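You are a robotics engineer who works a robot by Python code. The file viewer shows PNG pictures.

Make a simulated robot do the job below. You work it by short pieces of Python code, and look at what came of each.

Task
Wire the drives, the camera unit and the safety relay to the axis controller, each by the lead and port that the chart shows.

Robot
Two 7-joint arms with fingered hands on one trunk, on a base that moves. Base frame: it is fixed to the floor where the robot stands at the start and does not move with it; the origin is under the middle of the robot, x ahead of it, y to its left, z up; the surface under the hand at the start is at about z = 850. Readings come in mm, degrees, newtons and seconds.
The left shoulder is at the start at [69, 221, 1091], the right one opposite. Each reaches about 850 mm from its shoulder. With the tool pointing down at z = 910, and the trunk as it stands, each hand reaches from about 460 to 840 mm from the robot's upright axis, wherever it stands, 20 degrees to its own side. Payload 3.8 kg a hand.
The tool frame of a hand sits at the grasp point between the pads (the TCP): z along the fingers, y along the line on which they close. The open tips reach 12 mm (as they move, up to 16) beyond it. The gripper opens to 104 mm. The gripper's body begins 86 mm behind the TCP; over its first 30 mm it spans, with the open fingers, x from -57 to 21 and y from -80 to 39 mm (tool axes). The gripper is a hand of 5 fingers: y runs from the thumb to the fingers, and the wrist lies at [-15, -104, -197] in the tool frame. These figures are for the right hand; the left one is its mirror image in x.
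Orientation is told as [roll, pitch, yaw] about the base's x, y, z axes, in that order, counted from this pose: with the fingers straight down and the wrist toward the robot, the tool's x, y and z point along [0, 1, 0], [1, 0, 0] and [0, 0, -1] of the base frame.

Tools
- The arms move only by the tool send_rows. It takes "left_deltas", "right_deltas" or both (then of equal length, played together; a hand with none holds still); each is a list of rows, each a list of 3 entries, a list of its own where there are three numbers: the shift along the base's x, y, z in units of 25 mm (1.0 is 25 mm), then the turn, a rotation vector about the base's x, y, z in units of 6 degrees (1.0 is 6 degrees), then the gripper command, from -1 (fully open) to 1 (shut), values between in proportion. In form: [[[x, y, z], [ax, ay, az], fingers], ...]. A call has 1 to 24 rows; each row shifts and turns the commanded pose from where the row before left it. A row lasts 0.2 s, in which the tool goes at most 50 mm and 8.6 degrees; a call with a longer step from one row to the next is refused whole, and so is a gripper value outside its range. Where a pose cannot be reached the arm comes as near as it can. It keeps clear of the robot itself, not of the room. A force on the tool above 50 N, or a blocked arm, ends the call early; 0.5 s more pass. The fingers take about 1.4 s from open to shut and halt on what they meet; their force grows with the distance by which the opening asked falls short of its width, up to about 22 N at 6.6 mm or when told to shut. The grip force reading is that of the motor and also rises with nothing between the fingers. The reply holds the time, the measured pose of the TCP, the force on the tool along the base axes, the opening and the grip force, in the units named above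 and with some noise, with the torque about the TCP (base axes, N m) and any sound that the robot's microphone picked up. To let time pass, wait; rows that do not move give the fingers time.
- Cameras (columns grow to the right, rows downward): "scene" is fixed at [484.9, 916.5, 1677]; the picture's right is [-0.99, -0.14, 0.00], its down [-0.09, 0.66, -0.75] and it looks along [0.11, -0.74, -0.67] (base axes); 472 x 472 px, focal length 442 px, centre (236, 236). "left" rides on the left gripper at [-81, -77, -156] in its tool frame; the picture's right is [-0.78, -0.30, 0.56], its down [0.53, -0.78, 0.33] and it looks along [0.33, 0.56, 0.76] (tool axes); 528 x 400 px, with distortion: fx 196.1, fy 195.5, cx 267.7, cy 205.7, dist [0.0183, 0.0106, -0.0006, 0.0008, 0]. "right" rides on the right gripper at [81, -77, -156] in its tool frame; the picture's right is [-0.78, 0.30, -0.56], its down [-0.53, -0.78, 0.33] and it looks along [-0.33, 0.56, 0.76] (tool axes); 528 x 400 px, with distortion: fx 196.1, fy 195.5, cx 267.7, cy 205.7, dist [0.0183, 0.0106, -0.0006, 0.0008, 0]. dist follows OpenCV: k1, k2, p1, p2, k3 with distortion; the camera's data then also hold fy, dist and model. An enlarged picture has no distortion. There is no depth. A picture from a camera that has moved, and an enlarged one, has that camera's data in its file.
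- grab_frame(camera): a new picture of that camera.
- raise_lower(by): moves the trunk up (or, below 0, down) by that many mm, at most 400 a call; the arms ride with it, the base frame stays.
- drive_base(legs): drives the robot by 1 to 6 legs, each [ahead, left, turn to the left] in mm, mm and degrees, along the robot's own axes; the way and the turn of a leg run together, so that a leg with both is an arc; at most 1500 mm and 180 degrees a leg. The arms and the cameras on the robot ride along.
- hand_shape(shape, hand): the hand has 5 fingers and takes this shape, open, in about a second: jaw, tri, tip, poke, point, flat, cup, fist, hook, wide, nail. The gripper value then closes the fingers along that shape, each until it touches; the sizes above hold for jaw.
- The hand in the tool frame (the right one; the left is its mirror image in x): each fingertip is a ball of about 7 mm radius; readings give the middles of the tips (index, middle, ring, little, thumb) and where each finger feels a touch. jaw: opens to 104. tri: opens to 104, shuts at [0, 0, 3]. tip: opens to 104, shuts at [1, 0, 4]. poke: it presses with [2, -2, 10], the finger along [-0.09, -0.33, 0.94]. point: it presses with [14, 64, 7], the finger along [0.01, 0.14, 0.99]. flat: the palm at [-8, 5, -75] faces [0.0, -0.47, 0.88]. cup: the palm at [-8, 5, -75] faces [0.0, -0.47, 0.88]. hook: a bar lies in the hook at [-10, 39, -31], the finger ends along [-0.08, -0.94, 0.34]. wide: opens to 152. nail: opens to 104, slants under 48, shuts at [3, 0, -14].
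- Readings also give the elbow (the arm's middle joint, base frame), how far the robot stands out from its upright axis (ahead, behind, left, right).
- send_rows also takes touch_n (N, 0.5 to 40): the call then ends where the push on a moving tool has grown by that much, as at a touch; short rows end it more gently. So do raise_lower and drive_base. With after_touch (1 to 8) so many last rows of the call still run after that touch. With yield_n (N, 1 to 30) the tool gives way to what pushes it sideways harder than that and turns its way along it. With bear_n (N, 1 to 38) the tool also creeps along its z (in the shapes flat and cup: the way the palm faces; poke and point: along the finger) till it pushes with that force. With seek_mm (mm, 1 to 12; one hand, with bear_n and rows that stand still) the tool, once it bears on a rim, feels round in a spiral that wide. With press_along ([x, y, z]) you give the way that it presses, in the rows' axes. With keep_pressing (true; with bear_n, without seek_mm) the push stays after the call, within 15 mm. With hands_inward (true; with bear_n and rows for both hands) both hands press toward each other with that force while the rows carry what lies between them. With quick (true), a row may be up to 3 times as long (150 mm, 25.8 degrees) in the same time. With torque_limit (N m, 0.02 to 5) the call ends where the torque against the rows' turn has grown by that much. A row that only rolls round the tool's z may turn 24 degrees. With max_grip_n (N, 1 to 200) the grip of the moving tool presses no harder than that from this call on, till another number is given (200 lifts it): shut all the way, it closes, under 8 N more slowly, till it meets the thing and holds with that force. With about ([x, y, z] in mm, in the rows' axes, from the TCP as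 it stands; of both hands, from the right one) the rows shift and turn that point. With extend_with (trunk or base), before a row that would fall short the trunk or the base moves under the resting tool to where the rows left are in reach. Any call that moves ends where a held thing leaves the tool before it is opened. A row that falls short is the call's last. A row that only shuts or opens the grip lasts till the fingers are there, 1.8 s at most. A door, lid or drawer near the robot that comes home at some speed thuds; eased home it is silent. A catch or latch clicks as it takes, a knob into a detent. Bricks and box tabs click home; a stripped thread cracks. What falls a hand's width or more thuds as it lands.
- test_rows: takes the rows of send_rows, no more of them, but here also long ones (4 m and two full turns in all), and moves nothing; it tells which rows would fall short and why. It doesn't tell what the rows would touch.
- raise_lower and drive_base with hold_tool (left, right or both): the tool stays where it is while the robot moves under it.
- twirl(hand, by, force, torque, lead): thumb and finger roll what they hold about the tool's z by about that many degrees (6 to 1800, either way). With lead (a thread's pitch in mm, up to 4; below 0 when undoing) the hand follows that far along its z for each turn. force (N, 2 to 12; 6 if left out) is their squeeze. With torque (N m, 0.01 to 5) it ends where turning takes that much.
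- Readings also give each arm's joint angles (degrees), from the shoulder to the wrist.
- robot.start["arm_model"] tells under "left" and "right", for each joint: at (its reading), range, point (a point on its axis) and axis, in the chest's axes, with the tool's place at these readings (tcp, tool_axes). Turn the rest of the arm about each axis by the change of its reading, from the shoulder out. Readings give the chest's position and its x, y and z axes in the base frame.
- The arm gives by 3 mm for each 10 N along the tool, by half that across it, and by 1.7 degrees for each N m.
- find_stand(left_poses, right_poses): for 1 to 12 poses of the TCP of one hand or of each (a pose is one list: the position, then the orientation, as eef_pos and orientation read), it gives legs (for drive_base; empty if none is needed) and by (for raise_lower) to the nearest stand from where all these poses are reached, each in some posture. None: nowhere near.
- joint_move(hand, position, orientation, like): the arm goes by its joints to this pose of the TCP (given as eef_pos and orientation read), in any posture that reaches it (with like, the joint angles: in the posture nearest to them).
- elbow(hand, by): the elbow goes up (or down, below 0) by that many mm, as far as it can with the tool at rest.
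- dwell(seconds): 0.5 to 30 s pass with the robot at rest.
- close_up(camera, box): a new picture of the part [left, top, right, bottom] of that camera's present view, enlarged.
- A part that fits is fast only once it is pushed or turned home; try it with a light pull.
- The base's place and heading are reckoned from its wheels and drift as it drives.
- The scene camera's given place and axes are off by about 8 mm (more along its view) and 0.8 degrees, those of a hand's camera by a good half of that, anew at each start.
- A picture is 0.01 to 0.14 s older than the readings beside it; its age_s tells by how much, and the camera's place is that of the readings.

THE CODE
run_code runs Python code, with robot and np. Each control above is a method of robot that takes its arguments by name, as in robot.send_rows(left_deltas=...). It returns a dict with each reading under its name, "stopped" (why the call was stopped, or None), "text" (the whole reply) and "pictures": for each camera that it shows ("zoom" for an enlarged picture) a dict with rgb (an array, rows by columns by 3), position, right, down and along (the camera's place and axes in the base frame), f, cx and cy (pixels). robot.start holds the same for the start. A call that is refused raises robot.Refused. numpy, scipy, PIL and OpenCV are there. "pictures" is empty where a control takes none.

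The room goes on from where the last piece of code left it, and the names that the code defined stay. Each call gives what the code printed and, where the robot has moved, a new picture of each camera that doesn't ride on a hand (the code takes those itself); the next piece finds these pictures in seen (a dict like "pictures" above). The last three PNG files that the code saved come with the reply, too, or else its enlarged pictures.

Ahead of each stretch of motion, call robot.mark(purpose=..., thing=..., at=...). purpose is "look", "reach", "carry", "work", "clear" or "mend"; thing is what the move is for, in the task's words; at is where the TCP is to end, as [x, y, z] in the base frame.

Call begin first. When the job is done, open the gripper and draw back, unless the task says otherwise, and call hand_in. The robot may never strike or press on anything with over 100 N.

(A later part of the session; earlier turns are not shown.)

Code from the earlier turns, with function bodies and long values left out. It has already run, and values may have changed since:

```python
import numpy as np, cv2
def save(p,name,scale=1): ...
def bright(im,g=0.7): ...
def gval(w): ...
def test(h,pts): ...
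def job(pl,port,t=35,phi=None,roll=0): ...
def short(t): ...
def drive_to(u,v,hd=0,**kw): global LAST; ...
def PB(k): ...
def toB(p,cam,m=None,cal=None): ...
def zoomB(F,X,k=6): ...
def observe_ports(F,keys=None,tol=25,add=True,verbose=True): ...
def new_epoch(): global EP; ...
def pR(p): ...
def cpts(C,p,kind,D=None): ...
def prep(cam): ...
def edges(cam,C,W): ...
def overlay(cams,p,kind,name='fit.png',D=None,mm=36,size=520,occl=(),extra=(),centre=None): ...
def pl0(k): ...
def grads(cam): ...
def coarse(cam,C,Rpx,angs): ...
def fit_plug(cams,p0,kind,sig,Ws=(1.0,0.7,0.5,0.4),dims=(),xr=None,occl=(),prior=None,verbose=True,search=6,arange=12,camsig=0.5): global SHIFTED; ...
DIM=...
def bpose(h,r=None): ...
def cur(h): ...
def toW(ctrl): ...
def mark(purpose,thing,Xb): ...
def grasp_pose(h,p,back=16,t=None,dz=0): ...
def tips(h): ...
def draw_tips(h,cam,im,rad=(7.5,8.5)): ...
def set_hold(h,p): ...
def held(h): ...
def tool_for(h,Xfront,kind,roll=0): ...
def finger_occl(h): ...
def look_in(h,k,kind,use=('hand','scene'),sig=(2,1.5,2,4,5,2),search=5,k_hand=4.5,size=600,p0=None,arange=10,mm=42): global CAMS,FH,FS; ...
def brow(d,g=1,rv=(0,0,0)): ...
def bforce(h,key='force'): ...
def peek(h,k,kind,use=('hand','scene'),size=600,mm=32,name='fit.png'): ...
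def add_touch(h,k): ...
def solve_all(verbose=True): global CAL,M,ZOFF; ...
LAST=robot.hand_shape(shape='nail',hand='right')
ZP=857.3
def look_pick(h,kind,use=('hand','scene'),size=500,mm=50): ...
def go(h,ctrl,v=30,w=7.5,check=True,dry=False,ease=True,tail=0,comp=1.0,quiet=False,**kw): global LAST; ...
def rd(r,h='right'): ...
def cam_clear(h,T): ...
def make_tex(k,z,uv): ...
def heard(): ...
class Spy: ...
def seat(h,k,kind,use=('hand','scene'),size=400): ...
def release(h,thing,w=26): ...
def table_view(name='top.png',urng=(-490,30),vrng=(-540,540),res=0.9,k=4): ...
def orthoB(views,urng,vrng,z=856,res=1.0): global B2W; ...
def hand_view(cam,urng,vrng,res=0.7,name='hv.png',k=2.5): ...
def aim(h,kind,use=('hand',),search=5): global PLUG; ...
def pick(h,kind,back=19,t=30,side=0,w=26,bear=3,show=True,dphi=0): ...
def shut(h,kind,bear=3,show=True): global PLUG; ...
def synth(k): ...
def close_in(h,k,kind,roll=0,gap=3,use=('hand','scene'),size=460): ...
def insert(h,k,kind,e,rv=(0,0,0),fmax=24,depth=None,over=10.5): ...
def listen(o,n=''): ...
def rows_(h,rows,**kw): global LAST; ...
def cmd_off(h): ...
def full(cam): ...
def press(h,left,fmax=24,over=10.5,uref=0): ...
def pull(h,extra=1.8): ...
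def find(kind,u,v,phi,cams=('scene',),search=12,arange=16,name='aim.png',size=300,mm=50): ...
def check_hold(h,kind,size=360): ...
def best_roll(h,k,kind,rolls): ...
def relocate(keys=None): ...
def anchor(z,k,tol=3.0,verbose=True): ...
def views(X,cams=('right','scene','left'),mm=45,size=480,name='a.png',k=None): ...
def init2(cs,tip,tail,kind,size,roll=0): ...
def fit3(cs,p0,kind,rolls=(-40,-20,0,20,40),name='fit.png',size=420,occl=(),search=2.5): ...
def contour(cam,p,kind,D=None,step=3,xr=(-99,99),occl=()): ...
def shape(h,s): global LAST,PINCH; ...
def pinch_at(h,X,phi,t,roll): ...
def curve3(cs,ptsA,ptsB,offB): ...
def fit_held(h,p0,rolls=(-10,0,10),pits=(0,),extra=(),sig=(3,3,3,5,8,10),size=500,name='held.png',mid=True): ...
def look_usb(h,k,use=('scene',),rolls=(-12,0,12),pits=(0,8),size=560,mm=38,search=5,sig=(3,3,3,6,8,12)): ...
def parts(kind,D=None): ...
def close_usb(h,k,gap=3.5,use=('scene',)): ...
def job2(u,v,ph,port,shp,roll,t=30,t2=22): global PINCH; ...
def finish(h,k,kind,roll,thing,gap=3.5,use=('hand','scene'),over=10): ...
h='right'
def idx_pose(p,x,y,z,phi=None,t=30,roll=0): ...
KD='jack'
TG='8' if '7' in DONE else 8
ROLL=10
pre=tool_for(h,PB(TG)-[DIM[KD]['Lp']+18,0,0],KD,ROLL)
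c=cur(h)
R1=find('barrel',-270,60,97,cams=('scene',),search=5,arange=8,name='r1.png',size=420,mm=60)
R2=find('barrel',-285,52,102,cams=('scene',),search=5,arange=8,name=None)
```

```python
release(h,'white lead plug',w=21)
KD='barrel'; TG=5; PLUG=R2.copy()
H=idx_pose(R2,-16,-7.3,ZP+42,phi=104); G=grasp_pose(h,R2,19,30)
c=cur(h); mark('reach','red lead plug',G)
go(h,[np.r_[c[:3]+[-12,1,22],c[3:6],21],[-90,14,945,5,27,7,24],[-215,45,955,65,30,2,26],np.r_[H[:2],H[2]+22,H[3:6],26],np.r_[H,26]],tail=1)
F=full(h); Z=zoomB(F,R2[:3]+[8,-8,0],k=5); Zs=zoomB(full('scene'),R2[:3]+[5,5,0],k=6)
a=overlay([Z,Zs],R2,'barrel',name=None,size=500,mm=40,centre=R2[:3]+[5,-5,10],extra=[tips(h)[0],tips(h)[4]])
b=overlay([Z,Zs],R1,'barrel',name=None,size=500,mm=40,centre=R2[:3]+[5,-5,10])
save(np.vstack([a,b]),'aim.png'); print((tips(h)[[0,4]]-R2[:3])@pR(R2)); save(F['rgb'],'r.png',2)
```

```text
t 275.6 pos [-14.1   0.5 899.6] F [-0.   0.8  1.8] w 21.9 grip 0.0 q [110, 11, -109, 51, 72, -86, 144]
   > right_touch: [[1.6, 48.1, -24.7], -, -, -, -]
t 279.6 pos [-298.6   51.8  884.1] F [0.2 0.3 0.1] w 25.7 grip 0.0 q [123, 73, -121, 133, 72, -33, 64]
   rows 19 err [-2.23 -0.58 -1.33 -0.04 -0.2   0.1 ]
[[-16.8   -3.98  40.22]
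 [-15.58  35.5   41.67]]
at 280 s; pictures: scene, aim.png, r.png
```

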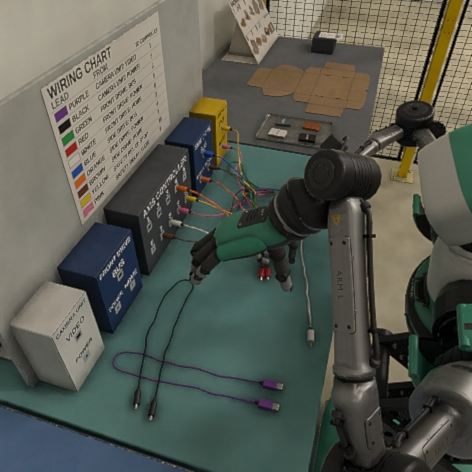

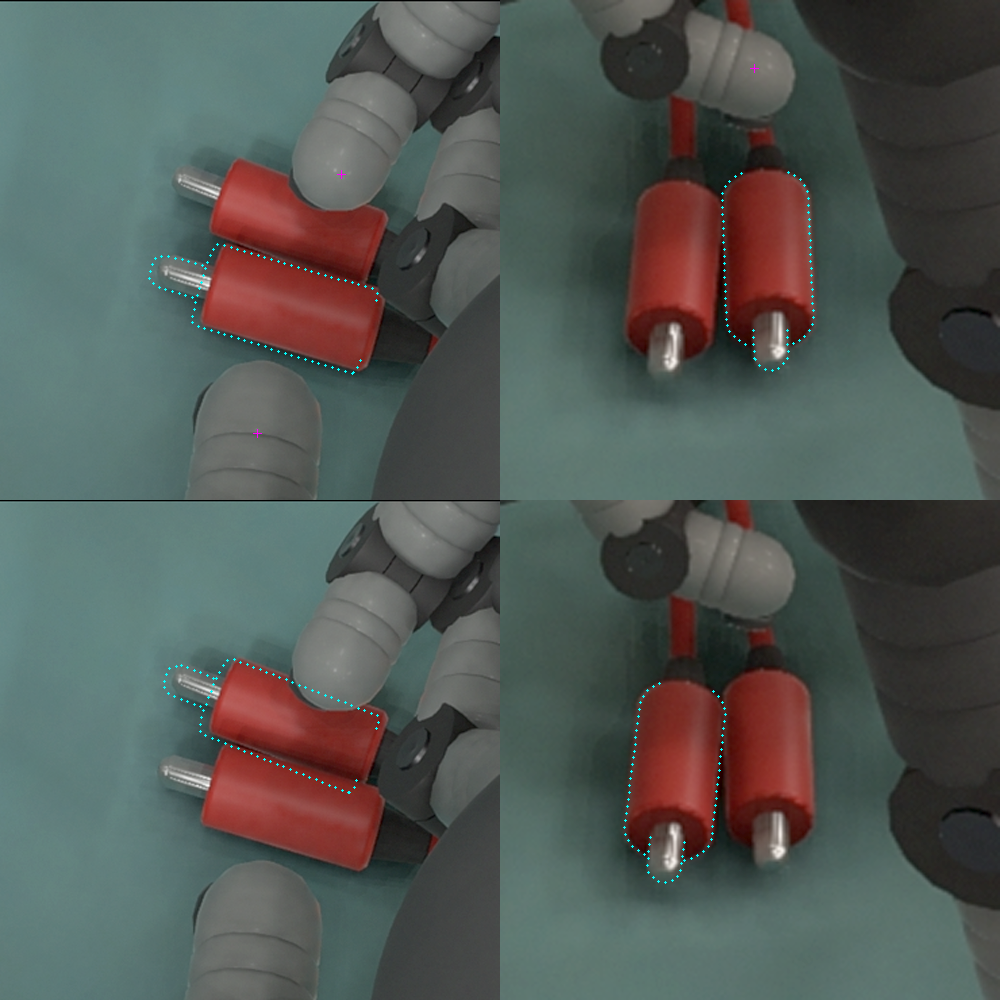

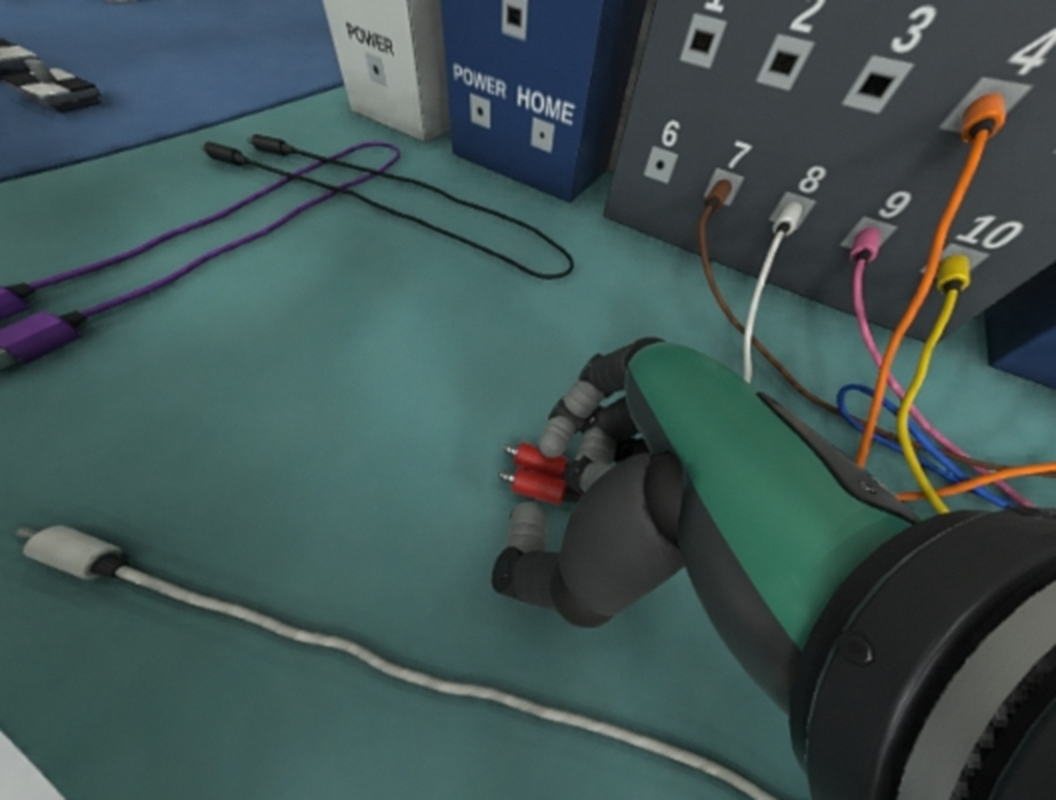

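```python
aim(h,KD,search=3); R2=PLUG.copy()
T=(tips(h)[[0,4]]-R2[:3])@pR(R2); print(T)
TI=np.array([2.6,19.3,-14.0])
g=gval(26); n=pR(R2)[:,1]
A=idx_pose(R2,-17.5,-8.3,ZP+30,phi=104); B=idx_pose(R2,-17.5,-8.3,ZP+20,phi=104)
go(h,[np.r_[A,26],np.r_[B,26]],v=12)
rows_(h,[brow([0,0,-1.6],g)]*6,touch_n=1.5); print((tips(h)[[0,4]]-R2[:3])@pR(R2))
F=full(h); Z=zoomB(F,R2[:3]+[8,-8,0],k=5); Zs=zoomB(full('scene'),R2[:3]+[5,5,0],k=6)
a=overlay([Z,Zs],R2,'barrel',name='aim.png',size=600,mm=36,centre=R2[:3]+[5,-10,5],extra=[tips(h)[0],tips(h)[4]])
```

```text
fit [-285.98   65.75  856.57  106.28    0.49    0.09] sd [0.17 0.13 0.33 0.25 0.45 0.5 ] off [-0.    0.03] inl [(157, 0.87)] {}
[[-15.43  -3.03  40.96]
 [-14.03  36.44  42.33]]
t 280.7 pos [-292.4   50.4  863. ] F [ 0.7 -0.3  0.2] w 25.7 grip 0.0 q [119, 72, -122, 131, 69, -30, 65]
   rows 4 err [ 0.54 -0.83 -0.88  0.06  0.4   0.1 ]
t 282.5 pos [-294.3   51.1  858.6] F [ 0.1 -0.2  2. ] w 25.7 grip 0.1 q [118, 72, -122, 131, 67, -30, 66]
   > right_touch: [[-1.6, 16.7, -8.0], -, -, -, -]
   > stopped in row 6 (right hand): touch as t
[[-17.56  -7.    15.45]
 [-16.24  32.48  16.82]]
at 282 s; pictures: scene, aim.png
```

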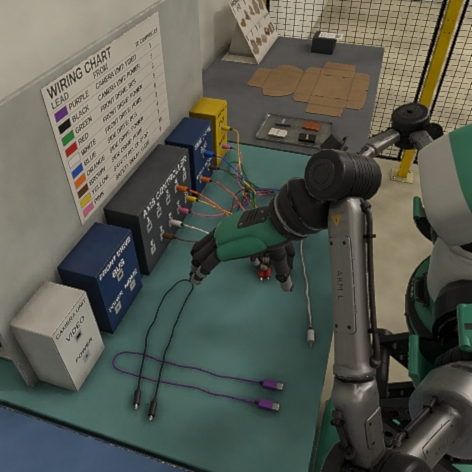

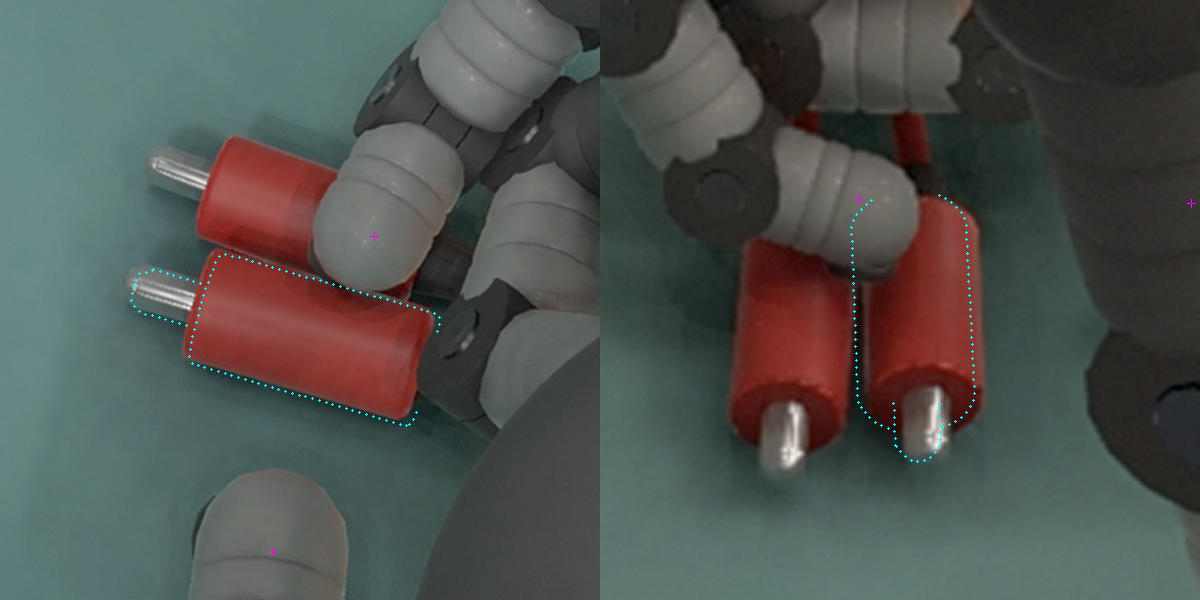

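```python
n=np.r_[pR(R2)[:2,1],0]; Zv=np.array([0,0,1.])
mark('work','red lead plug, slide it clear of its twin',grasp_pose(h,R2+np.r_[n*20,0,0,0],19,30))
rows_(h,[brow(-1.6*n+0.7*Zv,g),brow(-1.6*n-0.6*Zv,g)]+[brow(-0.9*Zv,g)]*4,touch_n=1.5); print((tips(h)[[0,4]]-R2[:3])@pR(R2))
F=full(h); Z=zoomB(F,R2[:3]+[8,-8,0],k=5); Zs=zoomB(full('scene'),R2[:3]+[5,5,0],k=6)
a=overlay([Z,Zs],R2,'barrel',name='aim.png',size=600,mm=36,centre=R2[:3]+[5,-10,5],extra=[tips(h)[0],tips(h)[4]])
```

```text
t 283.9 pos [-291.    50.3  859. ] F [ 0.6 -0.5  1.6] w 25.8 grip 0.2 q [118, 71, -122, 130, 68, -29, 66]
   > right_touch: [[-2.7, 22.8, -7.7], -, -, -, -]
   > stopped in row 4 (right hand): touch as t
[[-19.2   -9.93  15.87]
 [-17.87  29.55  17.24]]
at 284 s; pictures: scene, aim.png
```

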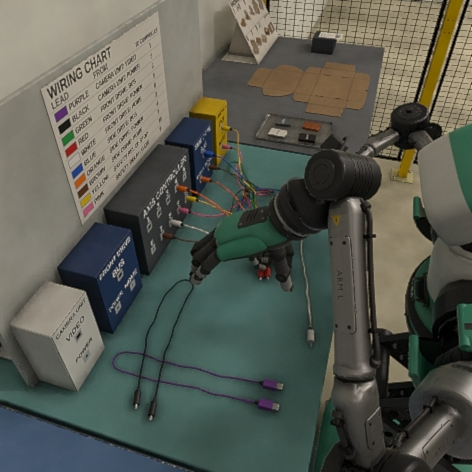

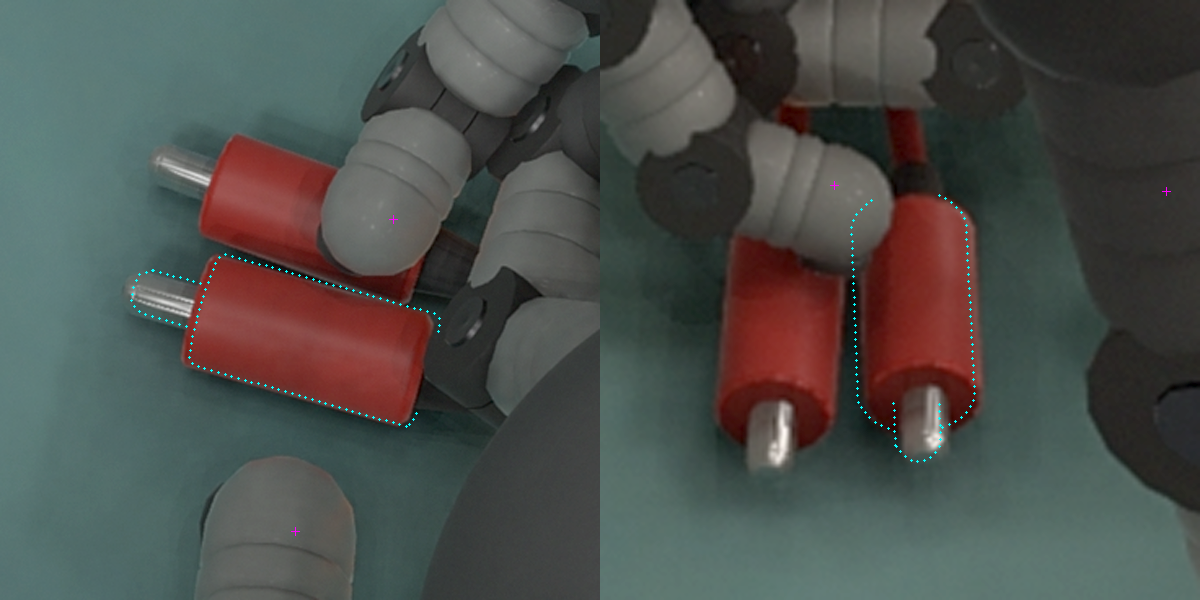

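```python
dz=[0.3,0.3,0.3,0,0]+[-0.45]*11
rows_(h,[brow(3.0*n+d*Zv,g) for d in dz],bear_n=1.5,press_along=[0,0,-1]); print((tips(h)[[0,4]]-R2[:3])@pR(R2))
F=full(h); Z=zoomB(F,R2[:3]+n*20+[8,-8,0],k=4); Zs=zoomB(full('scene'),R2[:3]+n*20,k=6)
a=overlay([Z,Zs],R2,'barrel',name='aim.png',size=600,mm=50,centre=R2[:3]+n*20+[5,-10,5],extra=[tips(h)[0],tips(h)[4]])
```

```text
t 287.5 pos [-336.5   38.8  852.6] F [ 0.7 -0.5  0.5] w 25.8 grip 0.1 q [117, 81, -123, 139, 63, -32, 65]
[[-17.65  37.     9.4 ]
 [-16.26  76.48  10.7 ]]
at 287 s; pictures: scene, aim.png
```

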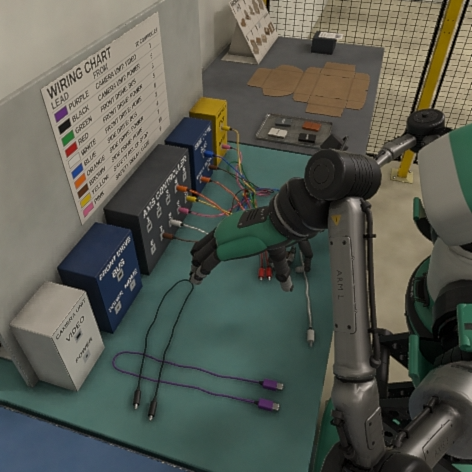

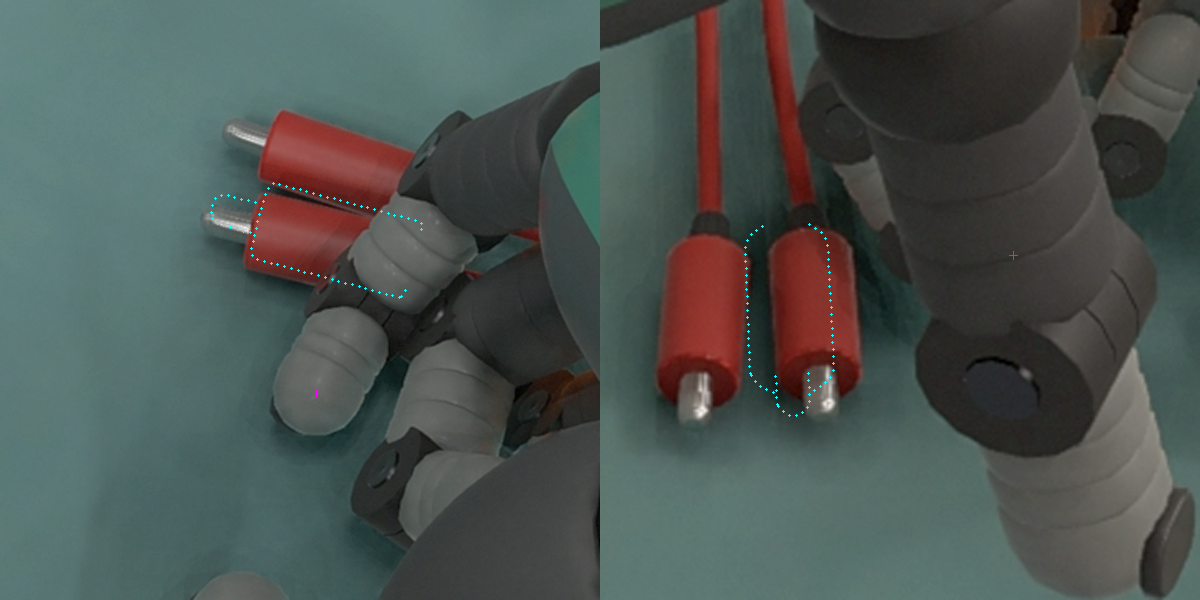

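```python
Zh=zoomB(F,R2[:3]+[5,0,0],k=5)
R2n,_=fit_plug([Zh,Zs],R2+np.r_[n*3,0,0,0,0],KD,[4,4,0.4,6,.5,.5],camsig=[0.1,1],occl=finger_occl(h),search=4,arange=8)
R1n,_=fit_plug([Zh,Zs],R1+np.r_[-n*1,0,0,0,0],KD,[4,4,0.4,6,.5,.5],camsig=[0.1,1],occl=finger_occl(h),search=4,arange=8)
print(R2n,R1n,(R1n[:3]-R2n[:3])@pR(R2n))
R2=R2n; R1=R1n; PLUG=R2.copy(); n=np.r_[pR(R2)[:2,1],0]
mark('reach','red lead plug',grasp_pose(h,R2,19,30))
c=cur(h); A=idx_pose(R2,-15,-10.5,ZP+23,phi=105)
go(h,[np.r_[c[:2]-2*n[:2],c[2]+15,c[3:6],26],np.r_[A[:2]+12*n[:2],A[2]+3,A[3:6],26],np.r_[A,26]],v=14,tail=1)
F=full(h); Z=zoomB(F,R2[:3]+[8,-8,0],k=5); Zs=zoomB(full('scene'),R2[:3]+[5,5,0],k=6)
a=overlay([Z,Zs],R2,'barrel',name='aim.png',size=600,mm=36,centre=R2[:3]+[5,-10,5],extra=[tips(h)[0],tips(h)[4]]); print((tips(h)[[0,4]]-R2[:3])@pR(R2))
```

```text
Traceback (most recent call last):
  File "code123", line 2, in <module>
    R2n,_=fit_plug([Zh,Zs],R2+np.r_[n*3,0,0,0,0],KD,[4,4,0.4,6,.5,.5],camsig=[0.1,1],occl=finger_occl(h),search=4,arange=8)
                           ~~^~~~~~~~~~~~~~~~~~~
ValueError: operands could not be broadcast together with shapes (6,) (7,)
at 287 s; pictures: 1127_zoom.png
```

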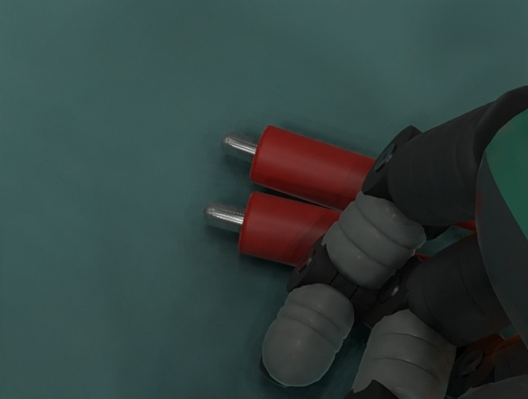

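```python
R2n,_=fit_plug([Zh,Zs],R2+np.r_[n*3,0,0,0],KD,[4,4,0.4,6,.5,.5],camsig=[0.1,1],occl=finger_occl(h),search=4,arange=8)
R1n,_=fit_plug([Zh,Zs],R1+np.r_[-n*1,0,0,0],KD,[4,4,0.4,6,.5,.5],camsig=[0.1,1],occl=finger_occl(h),search=4,arange=8)
print(R2n,R1n,(R1n[:3]-R2n[:3])@pR(R2n))
assert np.linalg.norm(R2n[:2]-R2[:2]-3*n[:2])<3.5
R2=R2n; R1=R1n; PLUG=R2.copy(); n=np.r_[pR(R2)[:2,1],0]
mark('reach','red lead plug',grasp_pose(h,R2,19,30))
c=cur(h); A=idx_pose(R2,-15,-10.5,ZP+23,phi=105)
go(h,[np.r_[c[:2]-2*n[:2],c[2]+15,c[3:6],26],np.r_[A[:2]+12*n[:2],A[2]+3,A[3:6],26],np.r_[A,26]],v=14,tail=1)
F=full(h); Z=zoomB(F,R2[:3]+[8,-8,0],k=5); Zs=zoomB(full('scene'),R2[:3]+[5,5,0],k=6)
a=overlay([Z,Zs],R2,'barrel',name='aim.png',size=600,mm=36,centre=R2[:3]+[5,-10,5],extra=[tips(h)[0],tips(h)[4]]); print((tips(h)[[0,4]]-R2[:3])@pR(R2))
```

```text
fit [-288.85   65.82  856.8   107.49    0.27    0.08] sd [0.25 0.15 0.32 0.21 0.3  0.5 ] off [ 0.01 -0.02  1.82  0.61] inl [(140, 0.65), (92, 0.88)] {}
fit [-270.31   73.27  857.21  101.22    0.44    0.05] sd [0.27 0.16 0.31 0.24 0.29 0.5 ] off [ 0.01 -0.01  1.46  1.03] inl [(155, 0.72), (92, 0.86)] {}
[-288.85   65.82  856.8   107.49    0.27    0.08] [-270.31   73.27  857.21  101.22    0.44    0.05] [  1.54 -19.92   0.43]
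t 288.9 pos [-296.9   53.8  865.8] F [0.4 0.1 0.1] w 25.8 grip 0.0 q [117, 72, -119, 131, 69, -31, 64]
   rows 7 err [-2.68 -0.49 -1.08 -0.04 -0.3  -0.3 ]
[[-14.89  -7.68  22.52]
 [-13.35  31.8   23.63]]
at 289 s; pictures: scene, aim.png
```

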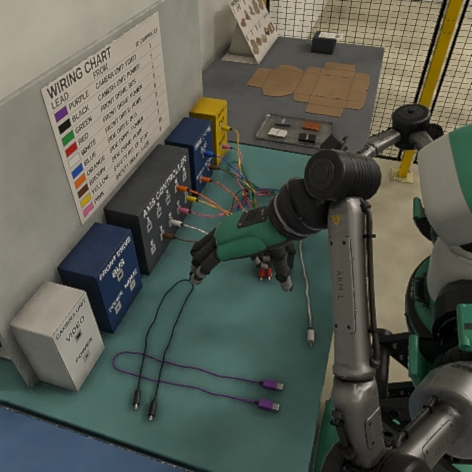

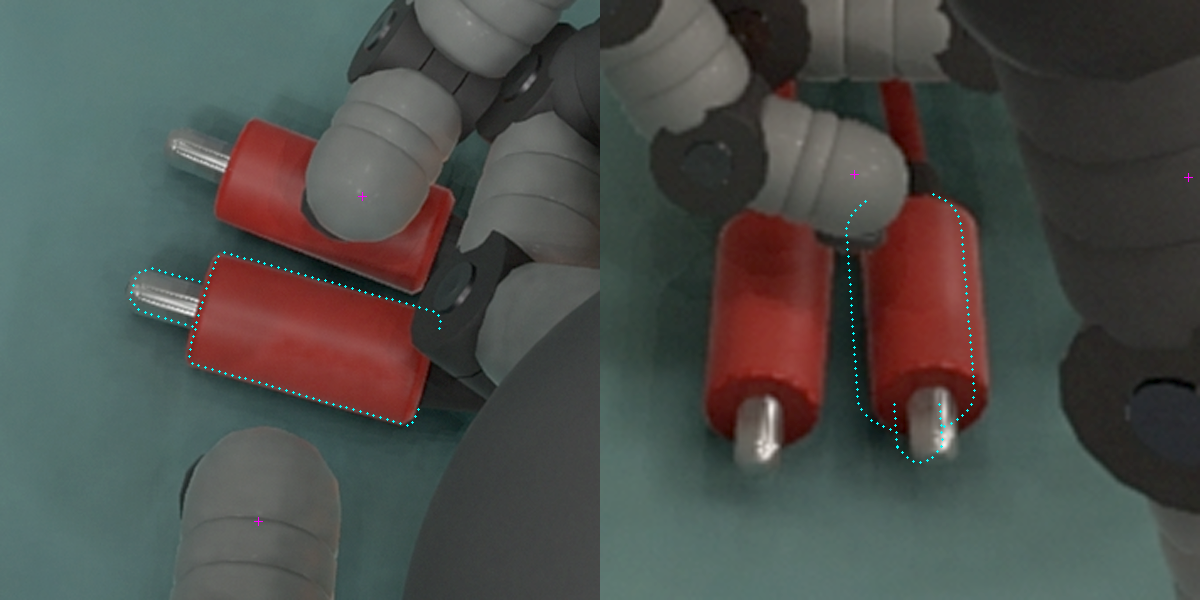

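```python
rows_(h,[brow(-1.6*n-2*Zv,g),brow(-1.2*n-2*Zv,g)]+[brow(-1.3*Zv,g)]*7,touch_n=1.3); print((tips(h)[[0,4]]-R2[:3])@pR(R2))
F=full(h); Z=zoomB(F,R2[:3]+[8,-8,0],k=5); Zs=zoomB(full('scene'),R2[:3]+[5,5,0],k=6)
a=overlay([Z,Zs],R2,'barrel',name='aim.png',size=600,mm=36,centre=R2[:3]+[5,-10,5],extra=[tips(h)[0],tips(h)[4]])
```

```text
t 290.9 pos [-292.3   53.5  857.5] F [-0.6 -0.6  2. ] w 25.7 grip 0.0 q [116, 71, -119, 130, 68, -30, 64]
   > right_touch: [[-2.5, 22.9, -8.5], -, -, -, -]
   > stopped in row 8 (right hand): touch as t
[[-16.26 -12.59  14.83]
 [-15.07  27.5   15.3 ]]
at 291 s; pictures: scene, aim.png
```

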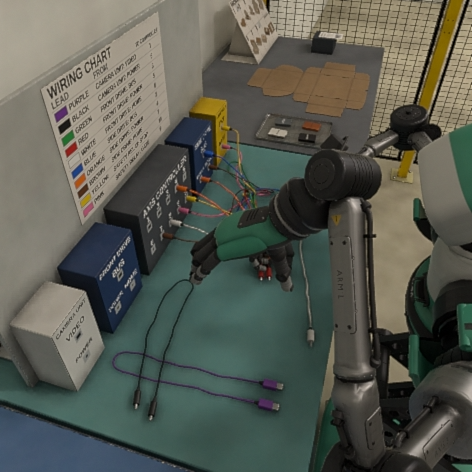

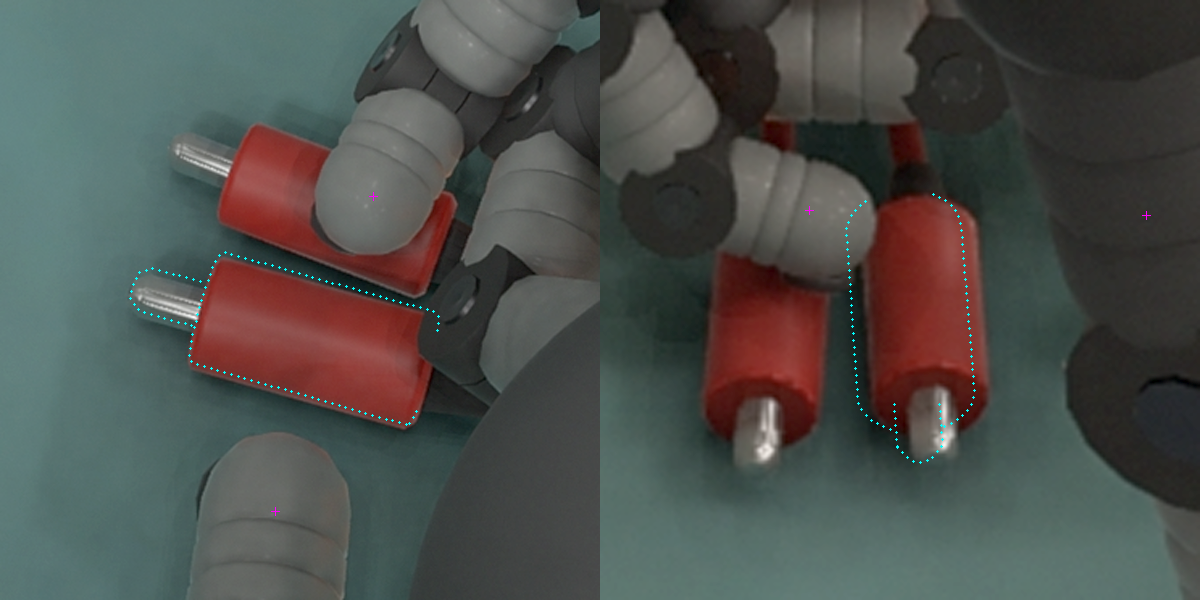

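```python
T0=(tips(h)[0]-R2[:3])@pR(R2); c=cur(h)
seq=[(-12.6,14.0,0),(-10.3,14.6,-5),(-8.5,14.2,-10),(-6.5,13.6,-10),(-4.5,13.0,-10),(-2.5,12.7,-10),(0,12.5,-10),(2.5,12.3,-10),(5.5,11.8,-9),(8.5,10.5,-7),(11.5,8.5,-5),(14.5,6.3,-3),(17.5,4.5,-1),(19.5,3.5,0)]
Ps=[idx_pose(R2,-16.3,y,R2[2]+z,phi=105,roll=r) for y,z,r in seq]
d=np.array([np.cos(np.radians(105)),np.sin(np.radians(105)),0])
rows=[brow(b[:3]-a[:3],g,d*(b[5]-a[5])) for a,b in zip(Ps[:-1],Ps[1:])]
print(rows[:2])
mark('work','red lead plug, slide it clear of its twin',Ps[-1][:3])
rows_(h,rows,touch_n=4); print((tips(h)[[0,4]]-R2[:3])@pR(R2),cur(h))
F=full(h); Z=zoomB(F,R2[:3]+n*15+[8,-8,0],k=4); Zs=zoomB(full('scene'),R2[:3]+n*10,k=6)
a=overlay([Z,Zs],R2,'barrel',name='aim.png',size=600,mm=50,centre=R2[:3]+n*15+[5,-10,5],extra=[tips(h)[0],tips(h)[4]])
```

```text
[[[-0.04164754204796794, -0.007758472412627372, -0.04124088435385602], [0.07463726017954897, -0.829984170835405, 0.0], 0.5], [[-0.016349800724909658, -0.00461109449242553, -0.07665766373572751], [0.07463726017954897, -0.829984170835405, 0.0], 0.5]]
t 294.5 pos [-323.7   44.   848. ] F [ 1.2 -0.2  2.4] w 25.4 grip 0.1 q [113, 77, -118, 136, 63, -31, 64]
   > right_touch: [[-0.8, 15.1, -12.4], [-10.4, 12.6, -22.9], -, -, -]
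   > stopped in row 13 (right hand): touch as 
[[-15.7   18.93   2.85]
 [-14.74  60.24   5.84]] [-323.71   44.04  848.    105.26   29.6    -0.2    26.  ]
at 295 s; pictures: scene, aim.png
```

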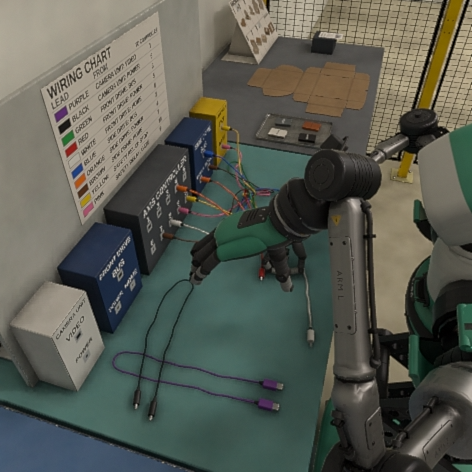

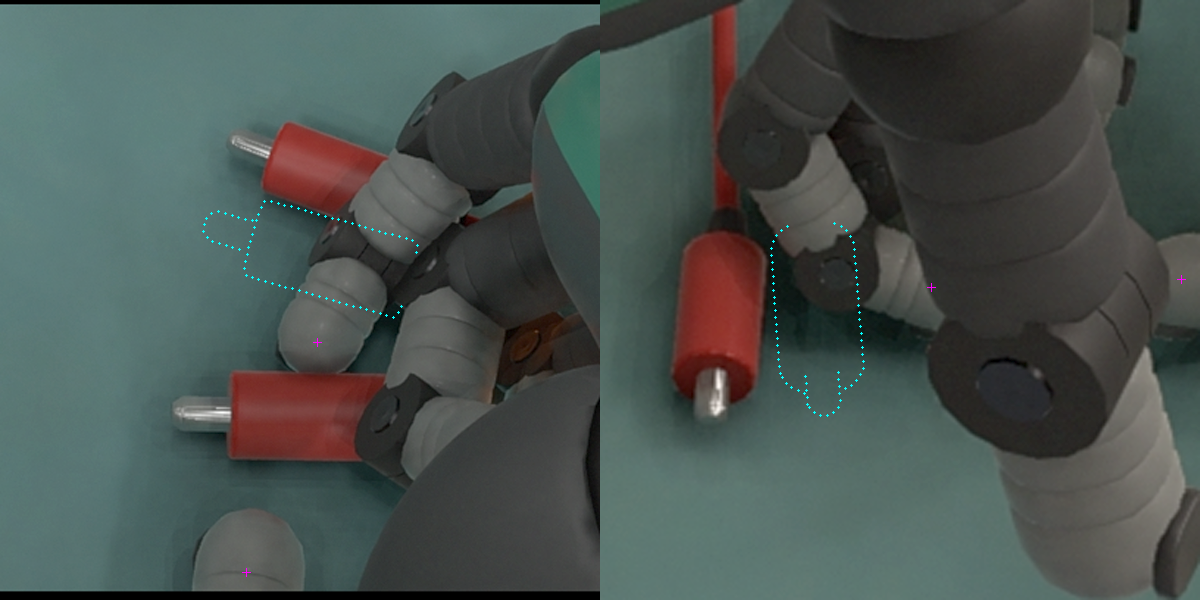

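```python
p0=np.r_[R2[:2]+n[:2]*34+pR(R2)[:2,0]*-2,ZP,121,0,0]
Z=zoomB(F,p0[:3]+[10,-10,0],k=4.5)
PLUG,_=fit_plug([Z],p0,KD,[5,5,0.4,10,.5,.5],camsig=0.1,occl=finger_occl(h),search=7,arange=12)
overlay(SHIFTED,PLUG,KD,size=500,mm=40,occl=finger_occl(h),name='aim.png')
print((tips(h)-PLUG[:3])@pR(PLUG)); print(np.array(LAST['right_fingertips']))
save(F['rgb'],'r.png',2)
save(bright(zoomB(F,R2[:3]+n*15-pR(R2)[:,0]*50,k=5)['rgb']),'z.png',1.5)
```

```text
fit [-320.18   50.32  857.07  123.96    0.08   -0.01] sd [0.17 0.13 0.31 0.27 0.47 0.5 ] off [0.   0.01] inl [(148, 0.8)] {}
[[-14.34 -12.03   2.56]
 [-31.18  20.69  27.25]
 [-46.89  28.85  26.87]
 [-58.97  33.57  26.42]
 [ -1.72  27.31   5.59]]
[[  1.7  21.1 -12.3]
 [ -9.1  -4.4 -46.9]
 [-24.5  -7.1 -55.2]
 [-36.   -7.7 -61.2]
 [  2.7 -20.2 -15.4]]
at 295 s; pictures: aim.png, r.png, z.png
```

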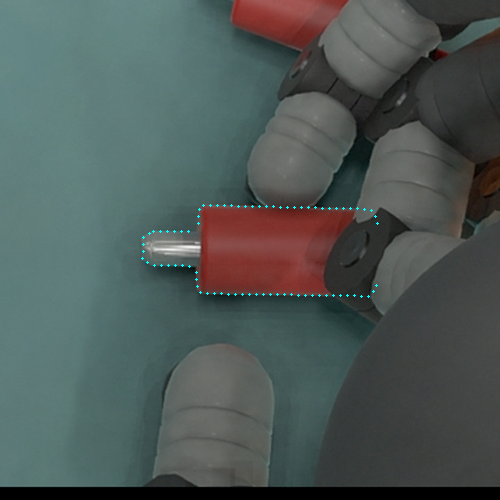

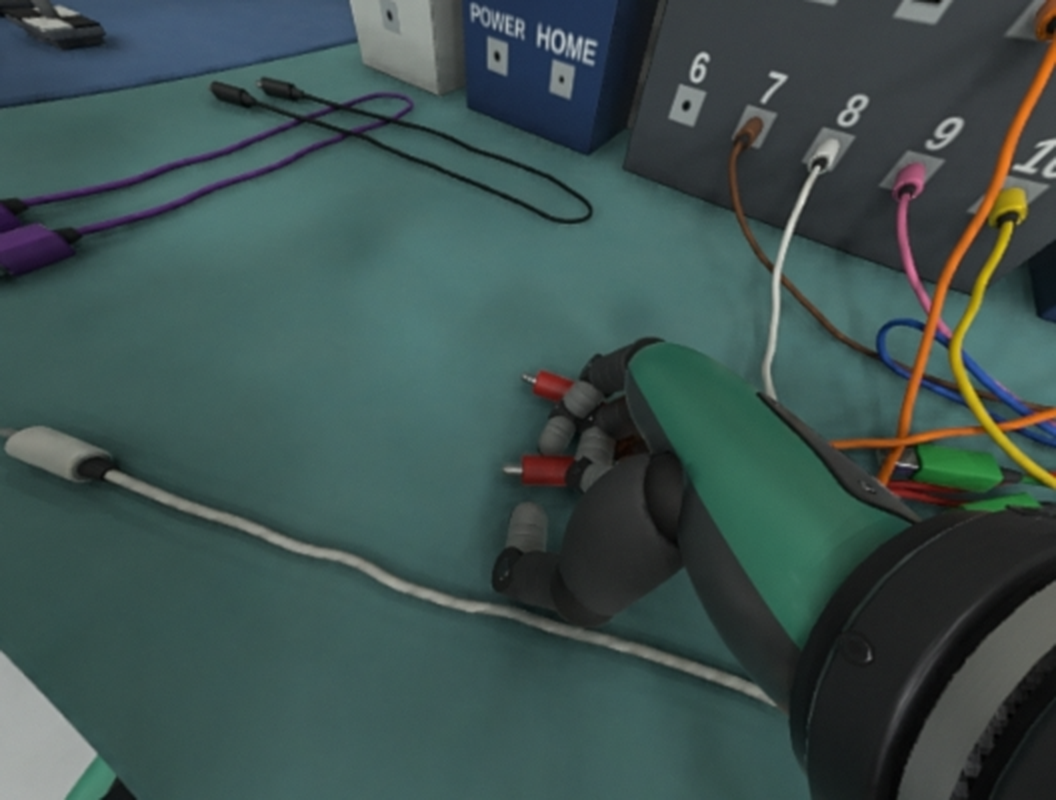

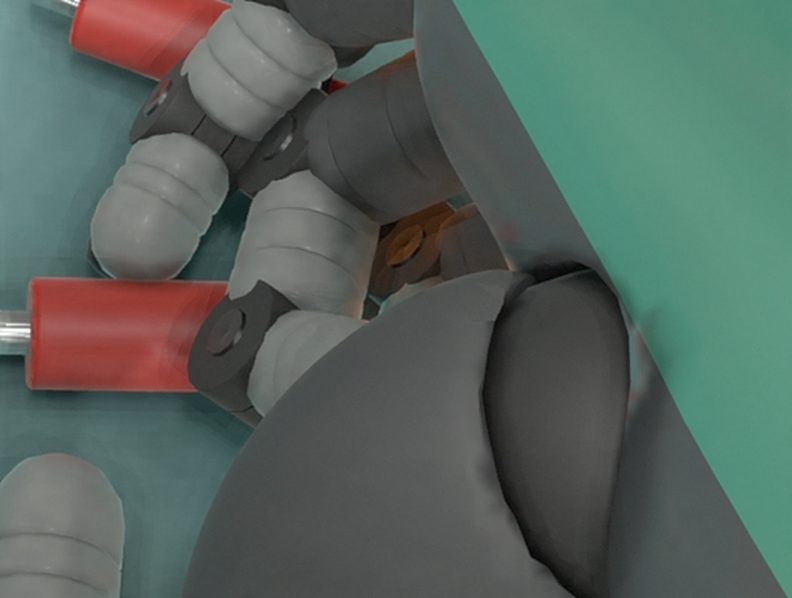

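```python
G=grasp_pose(h,PLUG+[0,0,0,-2,0,0],18.5,30); a_=np.radians(G[3]); G[:2]+=2.5*np.array([-np.sin(a_),np.cos(a_)])
c=cur(h); mark('reach','red lead plug',G); print(c,G)
go(h,[np.r_[(c[:2]+G[:2])/2,G[2]+9,(c[3]+G[3])/2,30,0,26],np.r_[G[:2],G[2]+7,G[3:6],26]],v=12)
rows_(h,[brow([0,0,-2.0],g)]*5,touch_n=2.5); T=(tips(h)[[0,4]]-PLUG[:3])@pR(PLUG); print(T)
if T[:,2].mean()<4.5: print(shut(h,KD,3,True))
```

```text
[-323.71   44.04  848.    105.26   29.6    -0.2    26.  ] [-315.     38.62  843.57  121.96   30.      0.  ]
t 295.9 pos [-313.8   39.7  850.1] F [-0.8  0.9  0.2] w 25.4 grip 0.1 q [112, 74, -116, 125, 103, -31, 17]
   rows 4 err [ 1.18  1.05 -0.47 -0.1   0.1  -0.3 ]
t 297.4 pos [-314.6   38.7  843.2] F [-0.2  0.3  2.2] w 25.4 grip 0.0 q [111, 73, -116, 124, 103, -30, 16]
   > right_touch: [[-2.4, 15.1, -6.7], [-12.4, 4.8, -22.5], -, -, [-1.5, -22.4, -6.8]]
   > stopped in row 5 (right hand): touch as t
[[-17.91 -18.33  -0.93]
 [-18.12  23.01   0.64]]
t 298.5 pos [-315.    39.   842.9] F [-0.1 -0.7  2.3] w 16.1 grip 0.2 q [111, 73, -116, 124, 102, -30, 16]
   > right_mean force: [-0.31, -0.59, 2.78]
   > right_touch: [[-2.4, 18.6, -7.9], [-10.9, 7.5, -24.3], -, -, [-2.1, -16.9, -7.0]]
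   tips [3.6, 16.6, -12.7] [3.4, -14.5, -15.2]
fit [-321.03   50.01  857.24  128.17    2.11   -0.  ] sd [0.16 0.16 0.32 0.39 0.75 0.5 ] off [-0.   -0.01] inl [(136, 0.78)] {}
   tips in plug frame [-17.5 -14.   -0.8 -15.4  17.1   1. ]
in hand: front [18.06  0.81 -6.09] axis [ 0.88 -0.11  0.47]
False
at 299 s; pictures: scene, held.png
```

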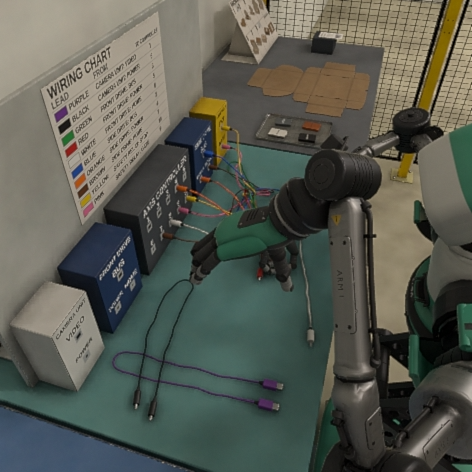

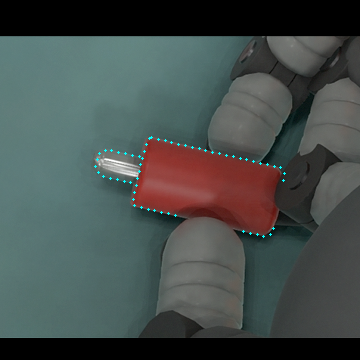

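```python
print(LAST['text'][:900])
print(shut(h,KD,3,True))
```

```text
time: 298.5
left_eef_pos: [530.7, 504.1, 1229.1]
left_orientation: [0.1, -0.1, -9.7]
left_force: [0.0, -0.4, 0.3]
left_mean force: [-0.02, -0.22, 0.08]
left_moment: [0.03, -0.02, 0.0]
left_gripper_width: 103.6
left_grip_force: 0.1
left_shape: jaw
left_fingertips: [[-5.8, 57.8, 3.0], [10.6, 59.0, 3.8], [28.1, 60.3, -0.2], [42.7, 57.3, -19.0], [0.0, -58.8, 2.3]]
left_joint angles: [125.8, 59.6, -54.9, 107.0, 90.7, -114.8, 45.6]
left_elbow: [364.9, 742.3, 1179.9]
right_eef_pos: [473.8, 140.2, 842.9]
right_orientation: [30.1, -0.3, 22.0]
right_force: [-0.2, -0.7, 2.3]
right_mean force: [-0.31, -0.59, 2.78]
right_moment: [-0.01, -0.03, -0.01]
right_gripper_width: 16.1
right_grip_force: 0.2
right_shape: nail
right_fingertips: [[3.6, 16.6, -12.7], [-8.9, -2.2, -46.9], [-23.7, -7.0, -54.1], [-36.0, -7.7, -61.2], [3.4, -14.5, -15.2]]
right_touch: [[-2.4, 18.6, -7.9], [-10.9, 7.5, -24.3], -, -, [-
t 299.5 pos [-314.5   37.9  844.1] F [ 0.2 -0.8  1. ] w 12.0 grip 10.2 q [111, 73, -117, 124, 102, -30, 16]
   > right_mean force: [-0.29, -0.34, 1.44]
   > right_touch: [[3.2, 9.2, -15.3], -, -, -, [4.9, -5.2, -17.0]]
   tips [3.3, 12.0, -14.8] [3.3, -10.8, -15.5]
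fit [-321.09   50.24  857.7   124.94    2.93    0.01] sd [0.17 0.16 0.33 0.43 0.75 0.5 ] off [ 0.   -0.02] inl [(111, 0.81)] {}
   tips in plug frame [-19.  -10.    1.9 -18.1  12.8   2.3]
in hand: front [18.87  1.02 -4.78] axis [ 0.89 -0.05  0.46]
True
at 300 s; pictures: scene, held.png
```

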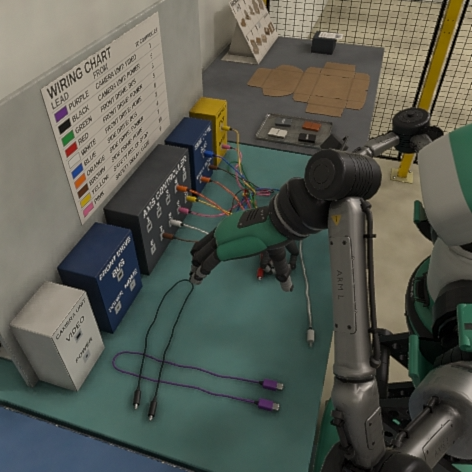

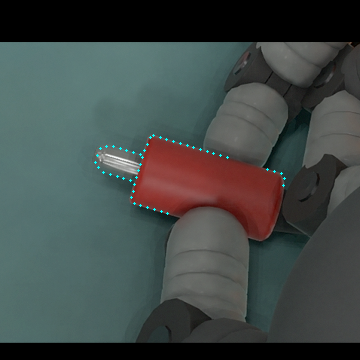

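```python
ROLL=best_roll(h,TG,KD,[14,18,22]); print(ROLL)
pre=tool_for(h,PB(TG)-[DIM[KD]['Lp']+20,0,0],KD,ROLL); pre[4]-=3; print(pre)
mark('carry','red lead plug to controller port 5',pre)
c=cur(h)
go(h,[np.r_[c[:3]+[2,-3,22],c[3:6],0],np.r_[c[:3]+[10,-12,70],c[3]-8,c[4:6],0],[-260,-20,1000,80,30,4,0],[-160,-100,1015,25,27,10,0],np.r_[pre[:3]+[-45,-2,12],pre[3]+3,pre[4:6],0],pre],tail=1)
p=look_in(h,TG,KD,size=480,search=6,k_hand=5,mm=38,arange=14,sig=(2,2,3,6,8,2))
```

```text
14 every row is in reach
14
[ -43.44 -105.18  973.03   -3.05   23.41   13.91    0.  ]
t 304.5 pos [ -43.4 -104.9  972.1] F [-0.7  0.4  0. ] w 9.3 grip 10.4 q [120, 32, -108, 69, 76, -88, 139]
   > right_touch: [[3.6, 7.9, -14.0], -, -, -, [4.0, -6.1, -14.6]]
   rows 22 err [ 0.09  0.23 -0.93  0.01  0.39  0.29]
  anchor right [ 1.85 -0.1 ] mm, score 0.79
fit [ -30.63 -108.    988.8     0.9    10.76   14.79] sd [0.1  0.12 0.21 0.22 0.63 1.98] off [-0.06  0.04  0.07 -0.04] inl [(108, 0.81), (48, 0.96)] {}
tip-hole [-21.88   2.14   5.38] yaw,pitch,roll [ 0.9  10.76 14.79]
in hand: front [ 18.54  -1.8  -10.15] axis [ 0.96 -0.11  0.24]
at 304 s; pictures: scene, fit.png
```

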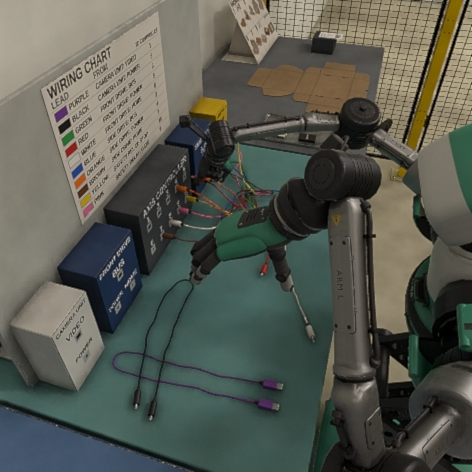

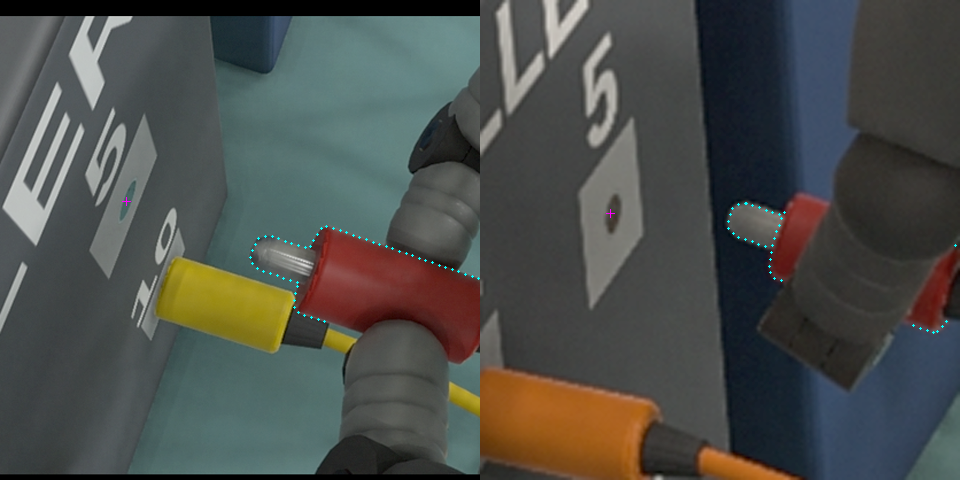

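```python
print(best_roll(h,TG,KD,[ROLL,20,8]), cam_clear(h,tool_for(h,PB(TG),KD,ROLL)), tool_for(h,PB(TG),KD,ROLL))
ok,e=finish(h,TG,KD,ROLL,'red lead plug into controller port 5')
```

```text
14 right hand would fall short: row 2 (row 2: the arm is stretched; short by 8.0 mm and 1.0 degrees; the last pose is in reach with the trunk moved by -5
20 right hand would fall short: row 2 (row 2: the arm is stretched; short by 8.0 mm and 1.0 degrees; the last pose is in reach with the trunk moved by -5
8 right hand would fall short: row 2 (row 2: the arm is stretched; short by 8.0 mm and 1.0 degrees; the last pose is in reach with the trunk moved by -5
None 90.45357716106741 [ -15.57 -106.79  971.04   -6.56   12.79   13.03    0.  ]
camera clear 90.5 every row is in reach
t 306.4 pos [ -28.4 -107.1  969.6] F [-0.  -0.5 -0.2] w 9.8 grip 10.0 q [116, 19, -106, 43, 81, -94, 123]
   > right_touch: [[3.0, 7.8, -14.5], -, -, -, [3.4, -6.2, -15.1]]
   rows 7 err [-0.39 -0.32 -1.44 -0.18  0.21 -0.23]
  port edge-on
fit [ -13.45 -111.54  984.01   -4.67    0.29   14.27] sd [0.27 0.44 0.44 0.31 0.94 1.96] off [ 0.11  0.59 -0.01 -0.02] inl [(96, 0.74), (27, 0.7)] {}
tip-hole [-4.58 -2.26 -1.03] yaw,pitch,roll [-4.67  0.29 14.27]
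in hand: front [ 18.22  -0.61 -10.81] axis [ 0.97 -0.04  0.23]
HOLD ON: fit differs [-0.32  1.19 -0.66]
at 307 s; pictures: scene, near.png
```

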